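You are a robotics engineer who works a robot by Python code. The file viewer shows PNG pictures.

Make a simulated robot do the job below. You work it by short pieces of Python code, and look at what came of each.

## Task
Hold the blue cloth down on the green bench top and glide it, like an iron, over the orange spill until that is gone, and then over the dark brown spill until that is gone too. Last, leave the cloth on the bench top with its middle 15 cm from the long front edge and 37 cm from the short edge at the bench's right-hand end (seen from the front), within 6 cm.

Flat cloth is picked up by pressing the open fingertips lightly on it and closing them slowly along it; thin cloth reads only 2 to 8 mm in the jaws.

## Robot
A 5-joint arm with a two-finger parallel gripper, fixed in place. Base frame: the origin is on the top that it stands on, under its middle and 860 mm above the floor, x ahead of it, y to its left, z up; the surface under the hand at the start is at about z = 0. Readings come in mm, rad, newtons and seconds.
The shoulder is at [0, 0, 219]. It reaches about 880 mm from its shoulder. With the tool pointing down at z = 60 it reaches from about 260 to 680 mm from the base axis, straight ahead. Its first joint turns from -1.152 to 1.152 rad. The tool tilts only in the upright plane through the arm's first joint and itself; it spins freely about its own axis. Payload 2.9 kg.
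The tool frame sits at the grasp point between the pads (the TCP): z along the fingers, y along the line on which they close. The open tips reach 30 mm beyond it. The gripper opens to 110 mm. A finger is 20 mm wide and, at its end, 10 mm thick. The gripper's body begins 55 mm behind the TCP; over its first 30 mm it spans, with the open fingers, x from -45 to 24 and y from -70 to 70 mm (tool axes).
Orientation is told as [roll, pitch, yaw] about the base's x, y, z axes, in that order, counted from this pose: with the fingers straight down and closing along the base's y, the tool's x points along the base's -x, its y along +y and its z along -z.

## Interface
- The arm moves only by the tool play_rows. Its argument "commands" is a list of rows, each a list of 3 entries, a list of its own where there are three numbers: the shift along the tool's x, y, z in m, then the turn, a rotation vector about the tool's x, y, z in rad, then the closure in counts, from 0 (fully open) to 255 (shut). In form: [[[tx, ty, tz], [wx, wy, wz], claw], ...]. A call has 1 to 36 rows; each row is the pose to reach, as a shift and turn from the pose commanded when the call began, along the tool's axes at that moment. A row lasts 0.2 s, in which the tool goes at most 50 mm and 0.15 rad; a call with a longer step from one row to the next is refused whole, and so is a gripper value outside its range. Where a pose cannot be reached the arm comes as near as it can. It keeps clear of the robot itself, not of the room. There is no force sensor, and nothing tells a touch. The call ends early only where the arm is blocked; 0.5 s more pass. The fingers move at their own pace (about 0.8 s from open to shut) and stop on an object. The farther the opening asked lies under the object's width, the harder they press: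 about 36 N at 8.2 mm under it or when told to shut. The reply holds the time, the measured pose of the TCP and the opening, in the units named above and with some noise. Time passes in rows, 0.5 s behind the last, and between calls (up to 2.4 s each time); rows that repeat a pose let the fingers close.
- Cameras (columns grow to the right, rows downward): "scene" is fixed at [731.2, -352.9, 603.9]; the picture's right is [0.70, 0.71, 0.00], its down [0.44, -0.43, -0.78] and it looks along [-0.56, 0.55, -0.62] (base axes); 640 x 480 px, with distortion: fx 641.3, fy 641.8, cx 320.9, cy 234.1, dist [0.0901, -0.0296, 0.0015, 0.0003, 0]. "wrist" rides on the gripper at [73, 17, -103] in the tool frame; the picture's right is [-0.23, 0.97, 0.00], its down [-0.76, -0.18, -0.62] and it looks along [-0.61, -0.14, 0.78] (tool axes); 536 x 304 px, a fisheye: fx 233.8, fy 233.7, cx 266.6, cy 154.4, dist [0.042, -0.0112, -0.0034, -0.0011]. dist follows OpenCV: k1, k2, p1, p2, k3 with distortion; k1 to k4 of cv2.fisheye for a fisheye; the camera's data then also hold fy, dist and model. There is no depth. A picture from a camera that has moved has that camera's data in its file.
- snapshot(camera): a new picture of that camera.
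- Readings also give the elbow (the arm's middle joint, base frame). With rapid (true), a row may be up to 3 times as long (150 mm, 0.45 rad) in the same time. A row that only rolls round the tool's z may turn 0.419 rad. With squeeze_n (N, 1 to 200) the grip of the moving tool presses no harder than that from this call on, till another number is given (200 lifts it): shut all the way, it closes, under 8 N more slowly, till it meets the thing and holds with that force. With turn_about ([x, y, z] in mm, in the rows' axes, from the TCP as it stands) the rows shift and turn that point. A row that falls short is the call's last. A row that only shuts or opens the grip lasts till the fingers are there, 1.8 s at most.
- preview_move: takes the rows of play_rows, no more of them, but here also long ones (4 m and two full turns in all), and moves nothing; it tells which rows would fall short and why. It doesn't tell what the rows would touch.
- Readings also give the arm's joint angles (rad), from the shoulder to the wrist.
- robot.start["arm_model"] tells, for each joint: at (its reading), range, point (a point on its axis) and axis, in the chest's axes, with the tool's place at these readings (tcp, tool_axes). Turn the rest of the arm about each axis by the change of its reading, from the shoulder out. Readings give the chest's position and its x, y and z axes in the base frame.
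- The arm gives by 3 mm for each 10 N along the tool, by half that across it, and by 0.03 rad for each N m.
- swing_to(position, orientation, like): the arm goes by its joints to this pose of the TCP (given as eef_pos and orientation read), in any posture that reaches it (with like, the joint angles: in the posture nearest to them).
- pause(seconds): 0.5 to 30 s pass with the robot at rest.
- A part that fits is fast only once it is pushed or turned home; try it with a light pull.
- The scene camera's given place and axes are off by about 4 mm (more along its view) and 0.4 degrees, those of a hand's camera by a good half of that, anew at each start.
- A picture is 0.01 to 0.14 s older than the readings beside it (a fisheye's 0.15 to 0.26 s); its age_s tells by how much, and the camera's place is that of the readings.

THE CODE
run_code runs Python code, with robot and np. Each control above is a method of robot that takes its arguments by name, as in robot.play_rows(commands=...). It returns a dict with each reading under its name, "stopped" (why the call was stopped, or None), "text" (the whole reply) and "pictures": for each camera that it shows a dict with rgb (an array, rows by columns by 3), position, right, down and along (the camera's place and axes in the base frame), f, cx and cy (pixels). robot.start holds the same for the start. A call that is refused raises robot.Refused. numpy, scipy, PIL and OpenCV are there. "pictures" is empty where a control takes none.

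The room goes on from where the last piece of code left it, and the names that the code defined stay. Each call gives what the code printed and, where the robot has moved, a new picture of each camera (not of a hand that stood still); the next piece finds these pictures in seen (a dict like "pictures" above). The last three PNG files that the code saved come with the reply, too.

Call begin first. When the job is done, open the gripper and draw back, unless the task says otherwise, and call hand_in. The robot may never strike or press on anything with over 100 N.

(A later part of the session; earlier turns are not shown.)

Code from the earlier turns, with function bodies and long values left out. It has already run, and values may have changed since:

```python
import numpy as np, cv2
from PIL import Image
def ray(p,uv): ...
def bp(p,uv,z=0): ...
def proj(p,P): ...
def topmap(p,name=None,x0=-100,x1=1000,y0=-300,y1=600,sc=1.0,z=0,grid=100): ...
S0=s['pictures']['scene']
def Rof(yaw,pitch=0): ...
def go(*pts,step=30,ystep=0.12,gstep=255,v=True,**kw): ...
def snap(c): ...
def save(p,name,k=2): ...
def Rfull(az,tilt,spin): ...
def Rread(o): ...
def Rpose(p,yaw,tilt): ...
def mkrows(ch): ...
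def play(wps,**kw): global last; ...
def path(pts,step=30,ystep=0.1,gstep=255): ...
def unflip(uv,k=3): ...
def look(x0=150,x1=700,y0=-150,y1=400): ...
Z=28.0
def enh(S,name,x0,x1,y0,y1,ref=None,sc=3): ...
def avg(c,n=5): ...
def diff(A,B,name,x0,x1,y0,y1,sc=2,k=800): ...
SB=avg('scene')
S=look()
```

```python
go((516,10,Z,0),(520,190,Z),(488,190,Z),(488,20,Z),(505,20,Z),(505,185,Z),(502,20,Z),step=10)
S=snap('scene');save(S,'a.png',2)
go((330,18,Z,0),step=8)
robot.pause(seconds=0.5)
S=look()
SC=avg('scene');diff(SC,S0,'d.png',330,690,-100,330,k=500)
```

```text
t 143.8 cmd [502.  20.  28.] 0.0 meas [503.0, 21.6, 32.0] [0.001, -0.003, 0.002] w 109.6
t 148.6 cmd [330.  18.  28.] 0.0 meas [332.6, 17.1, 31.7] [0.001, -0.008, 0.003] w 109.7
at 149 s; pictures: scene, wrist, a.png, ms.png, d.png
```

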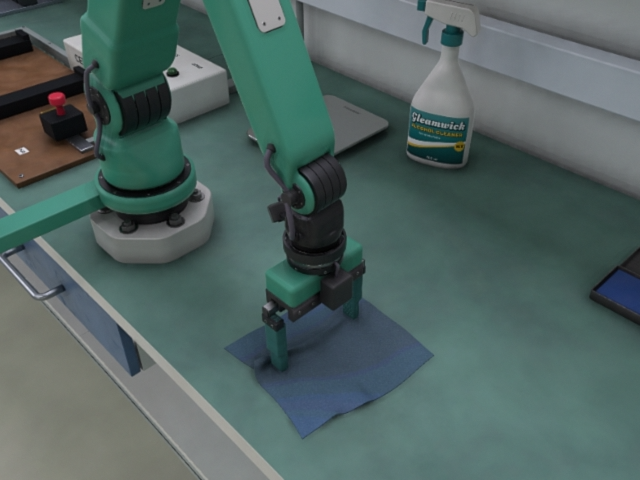

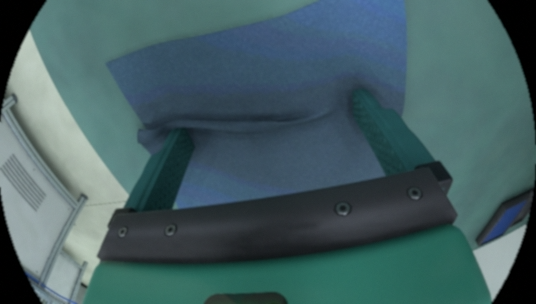

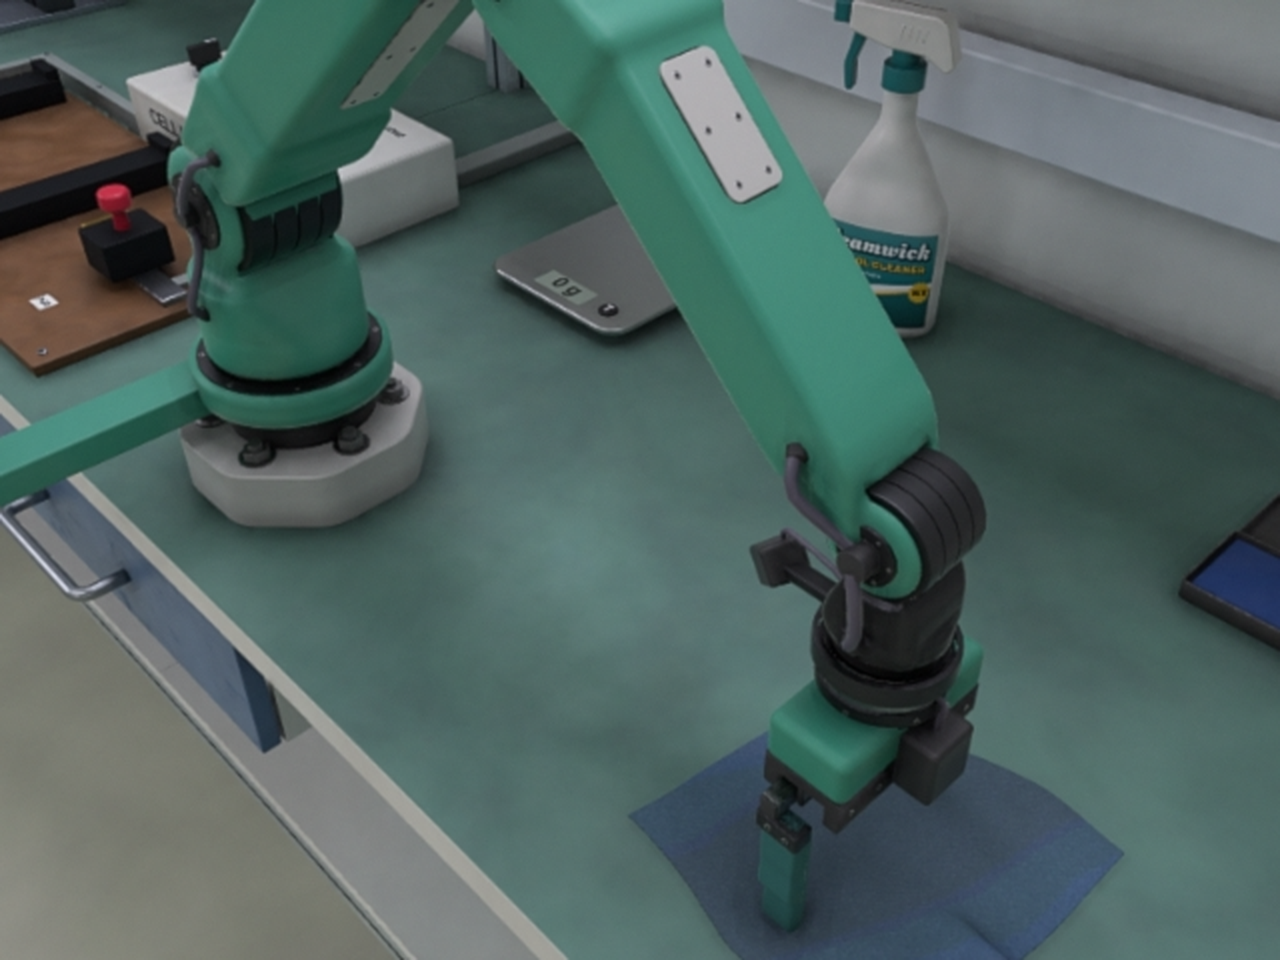

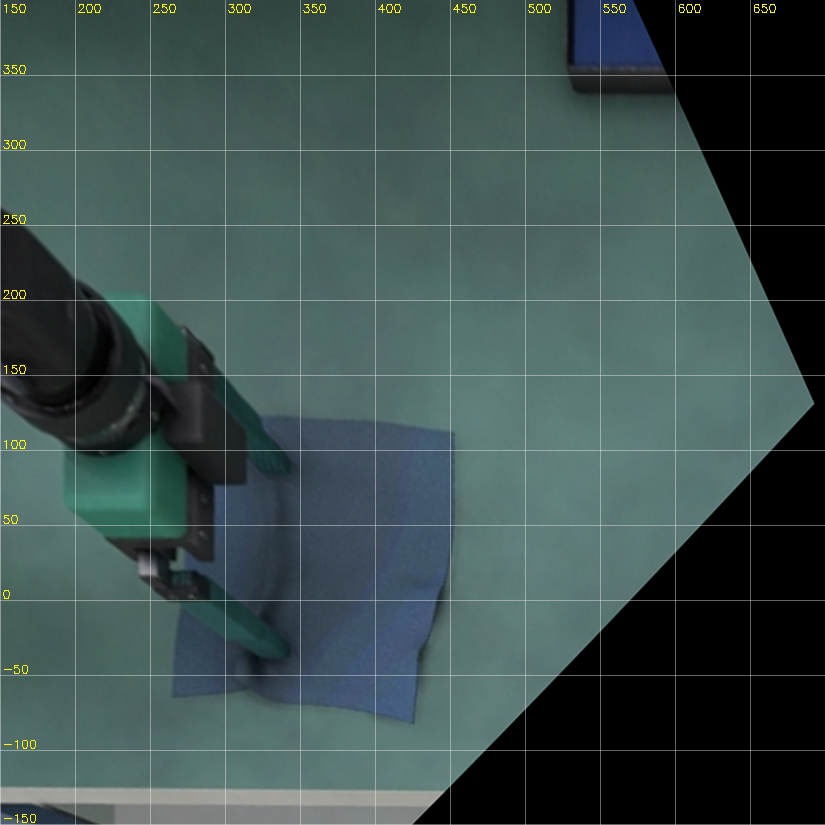

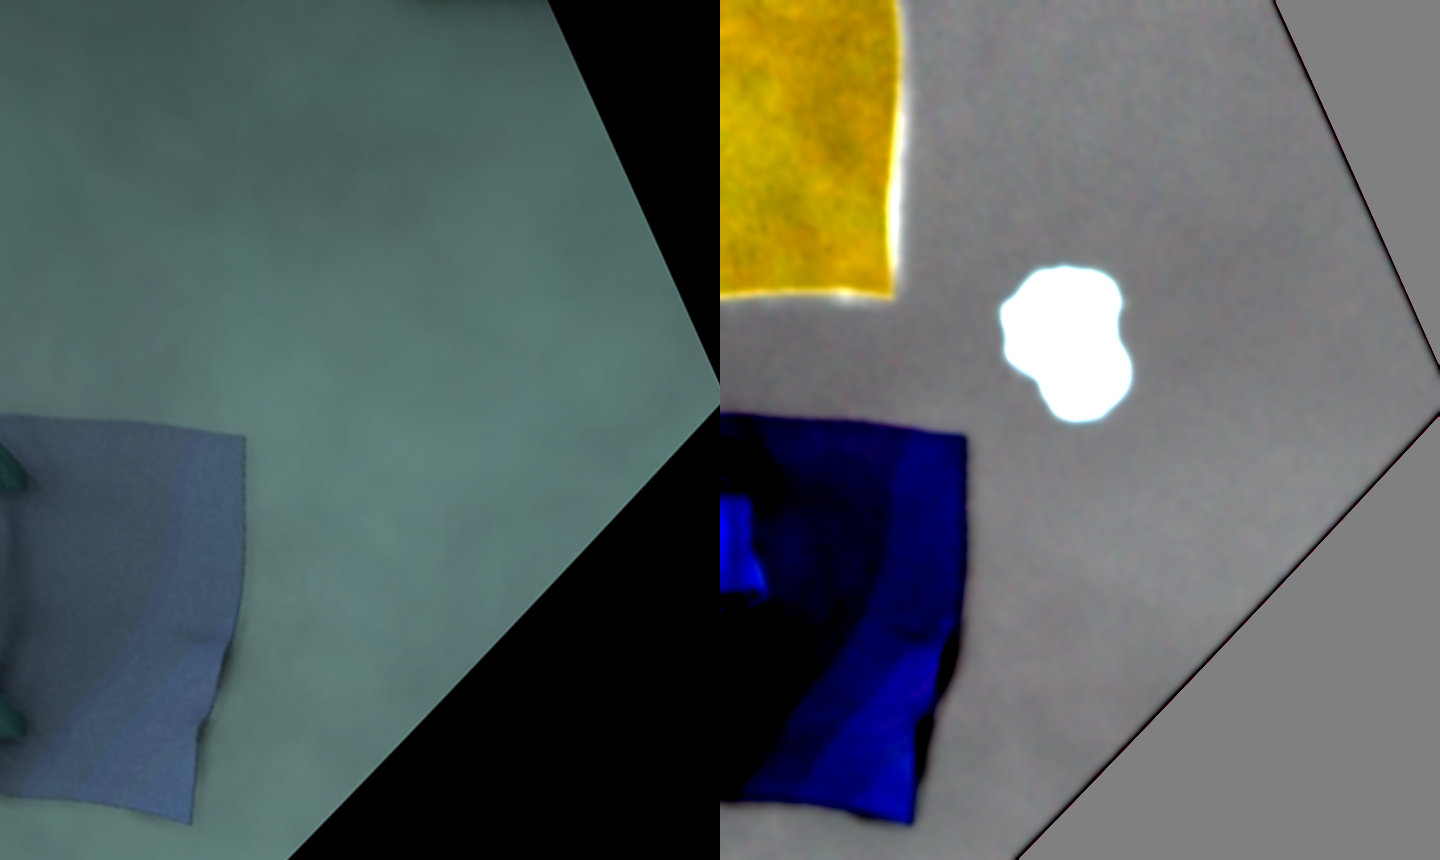

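```python
go((330,18,45,0),step=4)
go((330,18,150,0),step=15)
go((300,110,170,0),step=15)
robot.pause(seconds=0.5)
S=look()
W=snap('wrist');topmap(W,'mw.png',150,700,-150,400,sc=1.5,grid=50);
```

```text
t 150.5 cmd [330.  18.  45.] 0.0 meas [328.7, 18.1, 45.4] [0.001, -0.003, -0.001] w 109.7
t 152.5 cmd [330.  18. 150.] 0.0 meas [329.0, 17.7, 149.7] [0.001, -0.003, -0.001] w 109.7
t 154.3 cmd [300. 110. 170.] 0.0 meas [299.7, 110.9, 171.0] [0.001, -0.003, -0.002] w 109.7
at 155 s; pictures: scene, wrist, ms.png, mw.png
```

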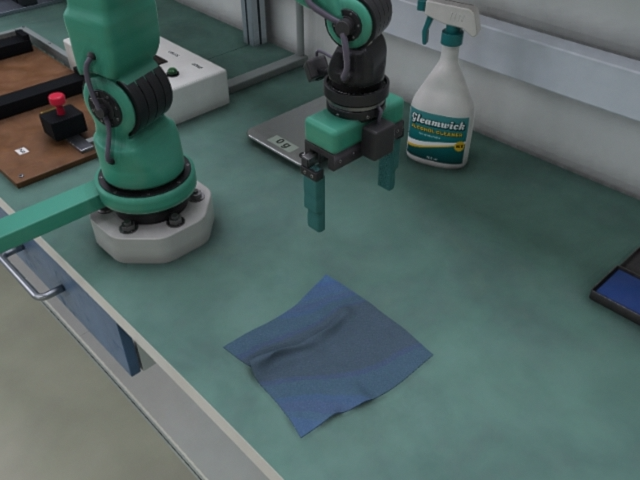

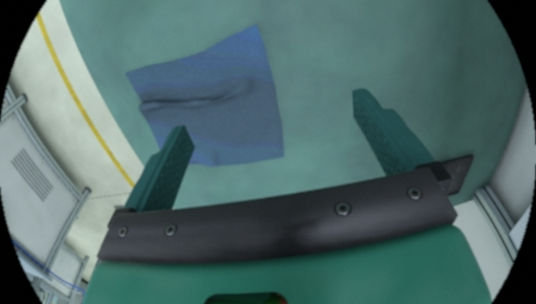

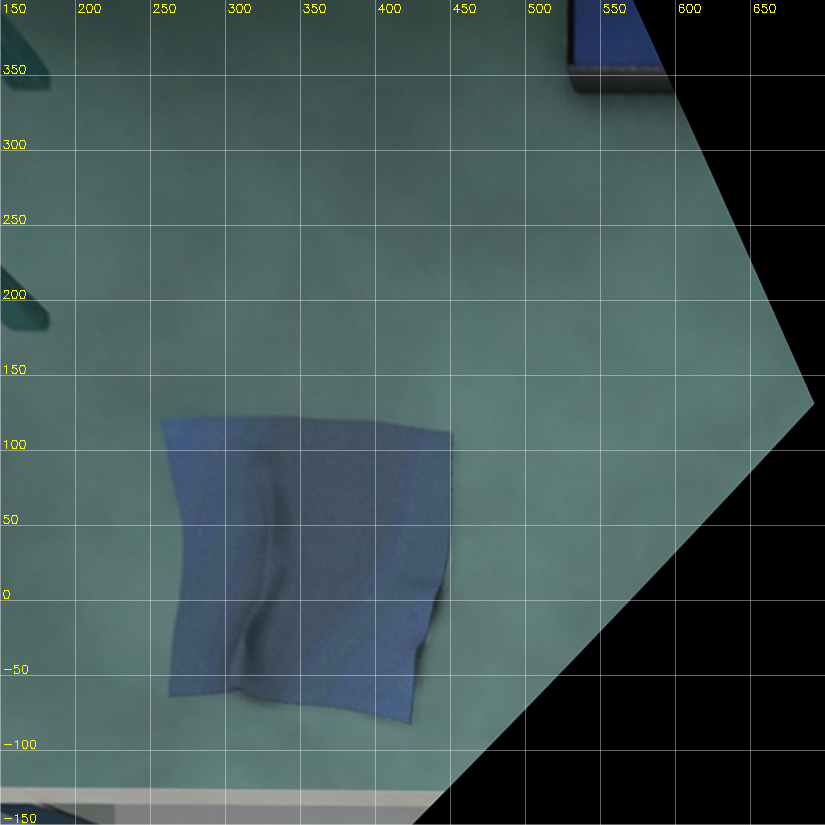

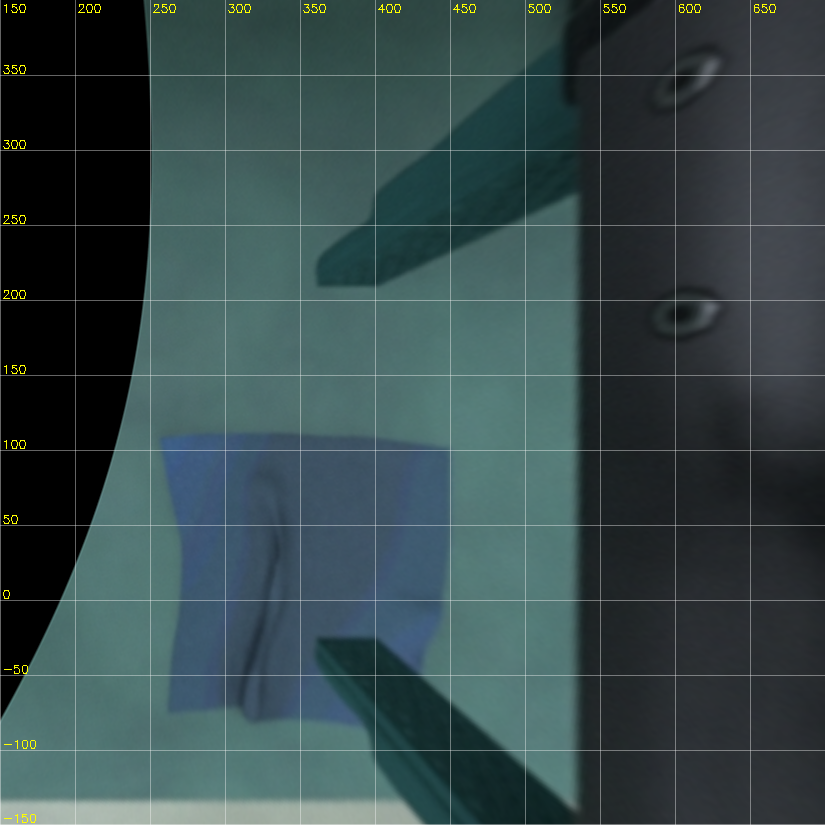

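```python
pv=robot.preview_move(commands=mkrows(path([(290,15,60,0),(290,15,28.5,0),(255,18,28.5,0),(255,18,60,0),(300,18,150,0)],step=25)))
print(pv['text'])
if 'every row' in pv['text']:
    go((290,15,60,0),step=15)
    go((290,15,38,0),step=6)
    go((290,15,28.5,0),step=3)
    go((255,19,28.5,0),step=5)
    go((255,19,45,0),step=4)
    go((280,19,120,0),(300,110,170,0),step=15)
    robot.pause(seconds=0.5)
    S=look()
    W=snap('wrist');topmap(W,'mw.png',150,700,-150,400,sc=1.5,grid=50);
```

```text
every row is in reach
t 157.4 cmd [290.  15.  60.] 0.0 meas [289.5, 16.2, 59.9] [0.001, -0.003, -0.001] w 109.7
t 158.6 cmd [290.  15.  38.] 0.0 meas [289.7, 15.0, 39.0] [0.001, -0.001, -0.001] w 109.7
t 159.8 cmd [290.   15.   28.5] 0.0 meas [289.5, 15.2, 29.9] [0.001, -0.001, -0.001] w 109.7
t 161.8 cmd [255.   19.   28.5] 0.0 meas [257.5, 19.5, 32.4] [0.0, -0.008, -0.001] w 109.7
t 163.2 cmd [255.  19.  45.] 0.0 meas [253.6, 19.3, 44.5] [0.0, -0.002, -0.001] w 109.7
t 166.6 cmd [300. 110. 170.] 0.0 meas [299.8, 108.6, 169.2] [0.0, 0.0, -0.001] w 109.7
at 167 s; pictures: scene, wrist, ms.png, mw.png
```

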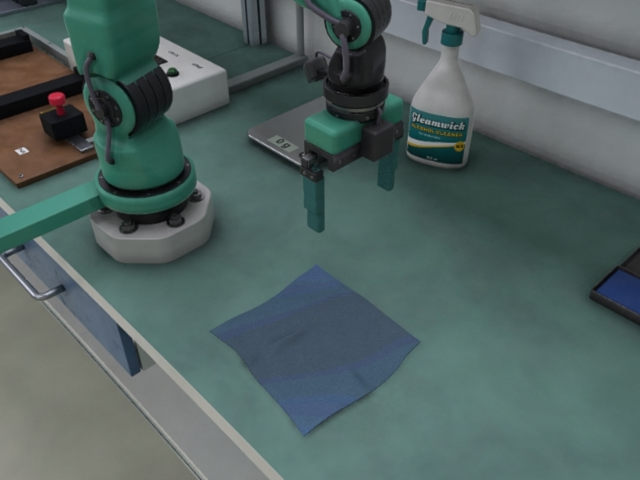

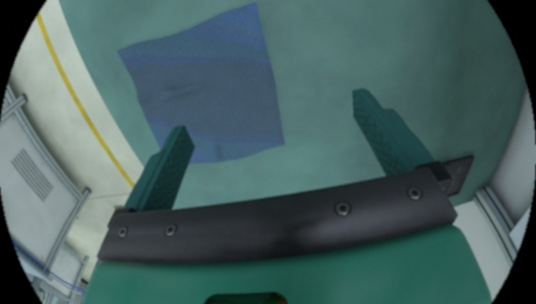

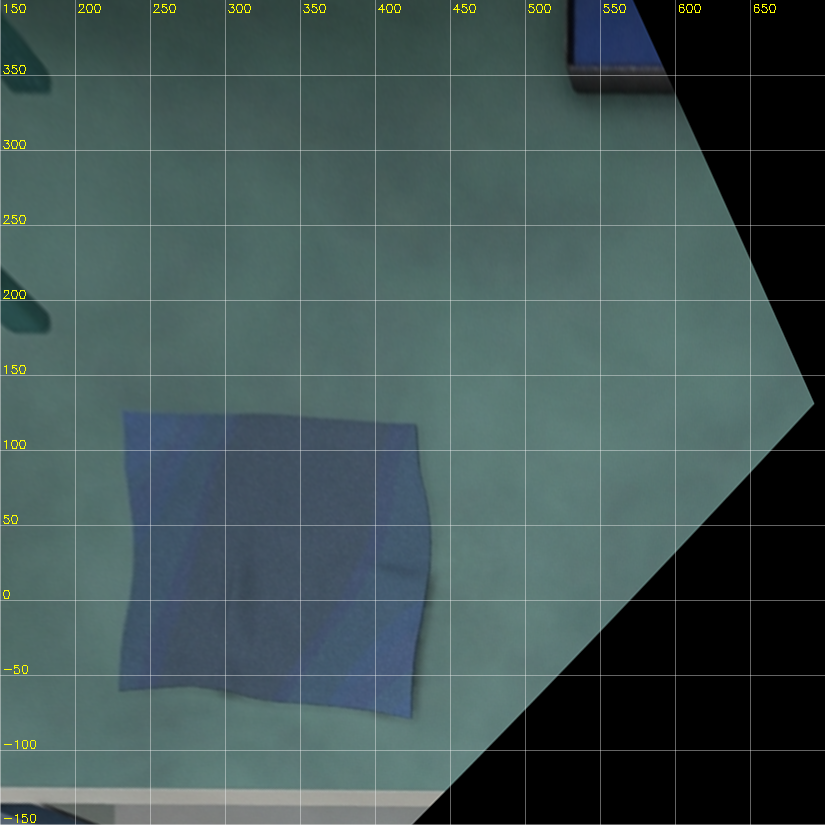

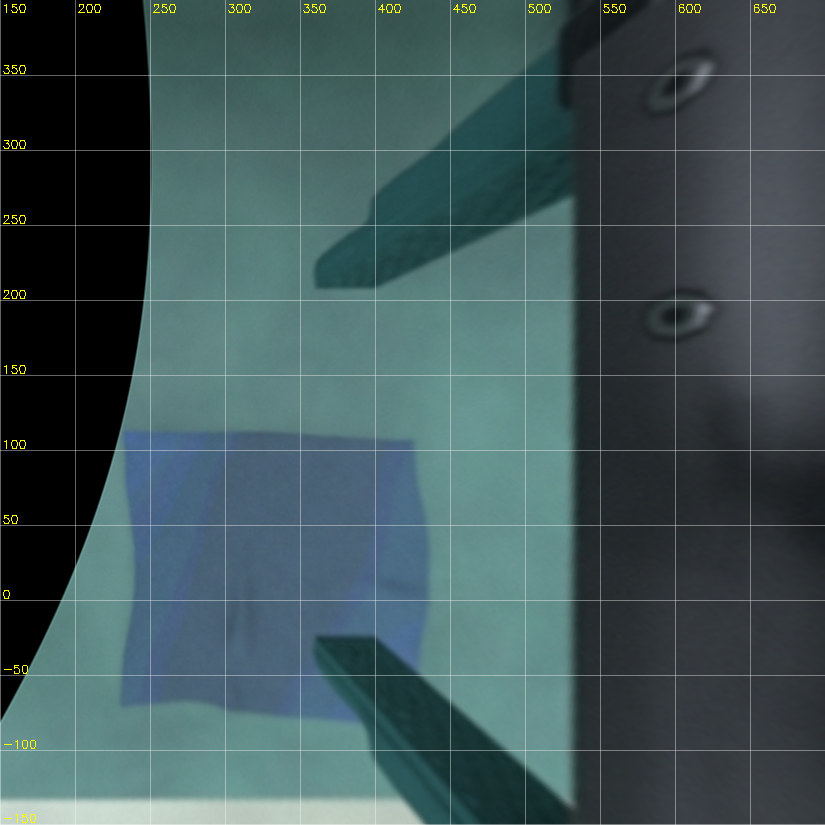

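```python
go((470,110,130,0),step=15)
robot.pause(seconds=0.5)
W=snap('wrist');save(W,'a.png',2)
go((354.4,54.2,220.7,0),step=15)
robot.pause(seconds=1)
SF=avg('scene')
d=np.log(cv2.GaussianBlur(SF['rgb'],(0,0),1).clip(1))-np.log(cv2.GaussianBlur(S0['rgb'].astype(np.float32),(0,0),1).clip(1));d-=np.median(d.reshape(-1,3),0)
Image.fromarray((128+d*500).clip(0,255).astype(np.uint8)).resize((1280,960)).save('d.png')
```

```text
t 170.0 cmd [470. 110. 130.] 0.0 meas [470.9, 109.5, 129.9] [0.0, 0.0, -0.001] w 109.7
t 173.3 cmd [354.4  54.2 220.7] 0.0 meas [354.0, 53.3, 221.3] [0.0, -0.002, -0.001] w 109.7
at 174 s; pictures: scene, wrist, a.png, d.png
```

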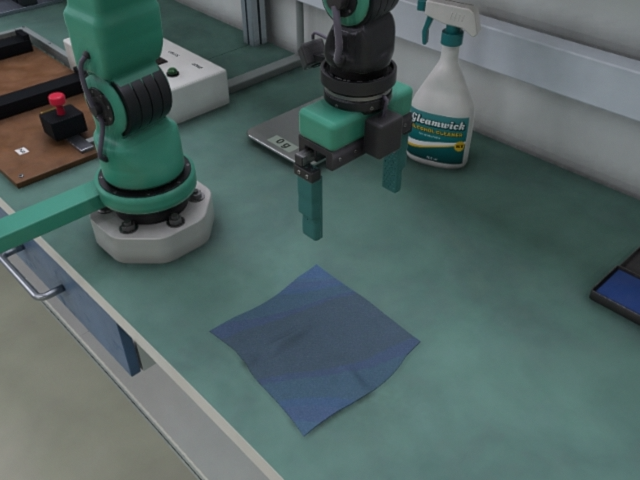

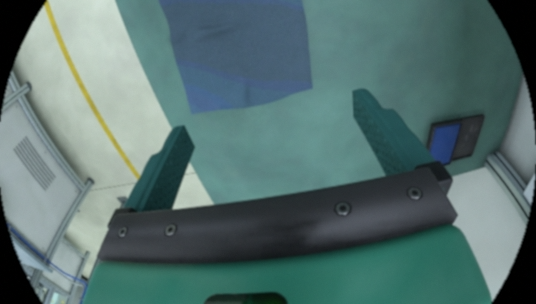

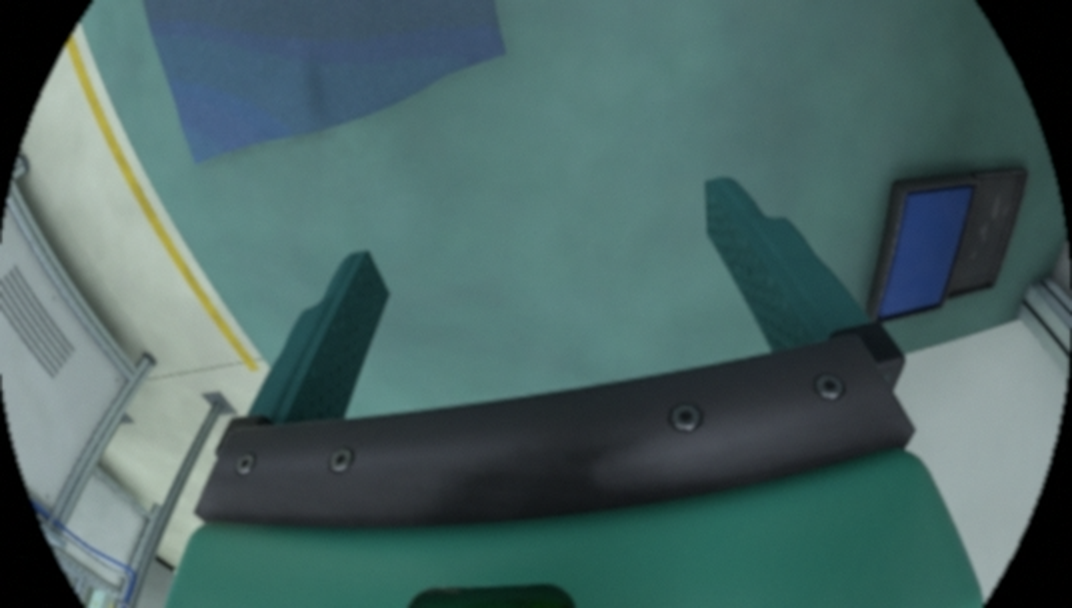

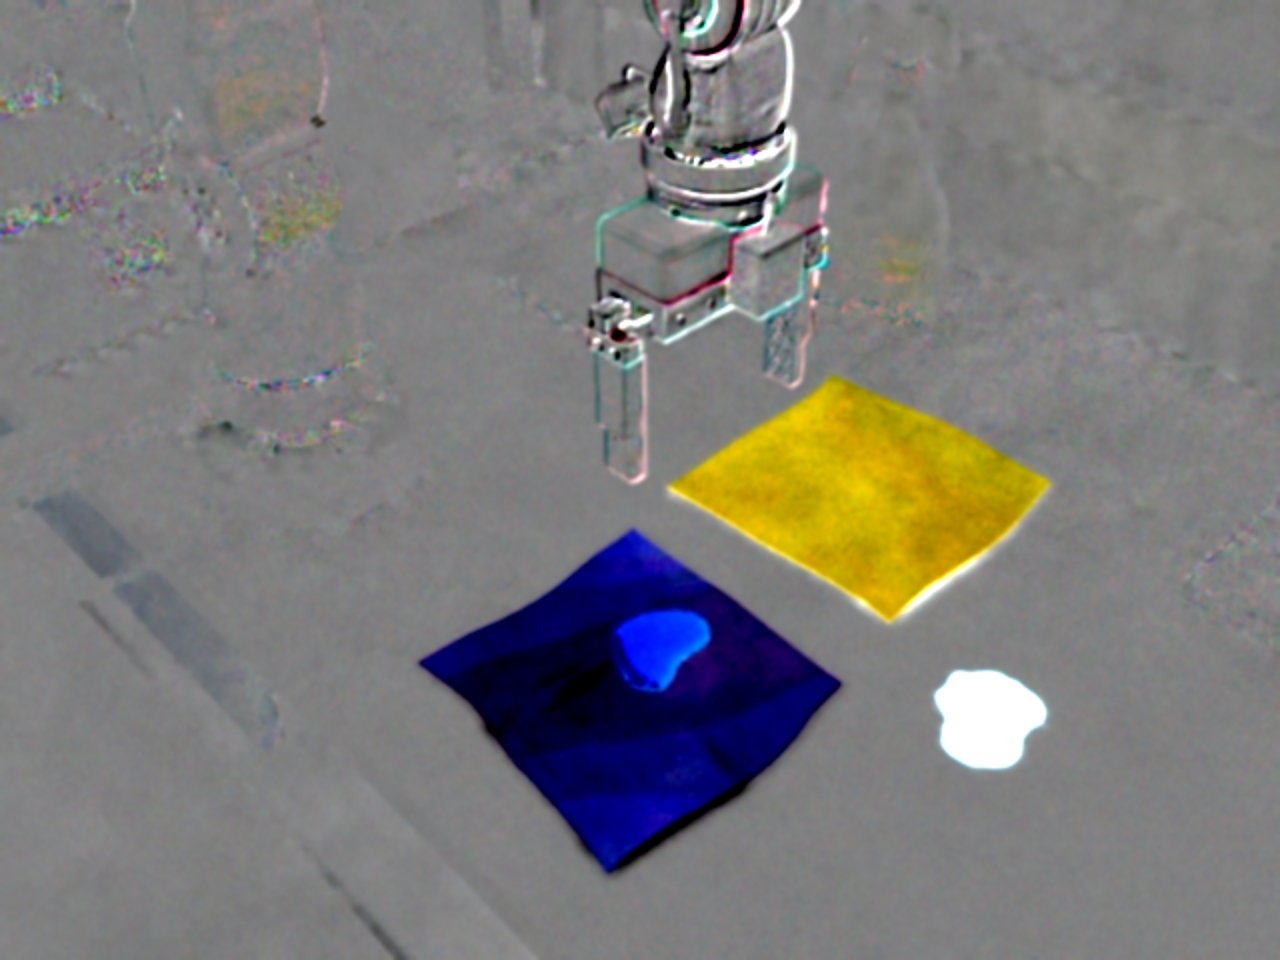

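Request:
hand_in()

```text
Handed in.
```

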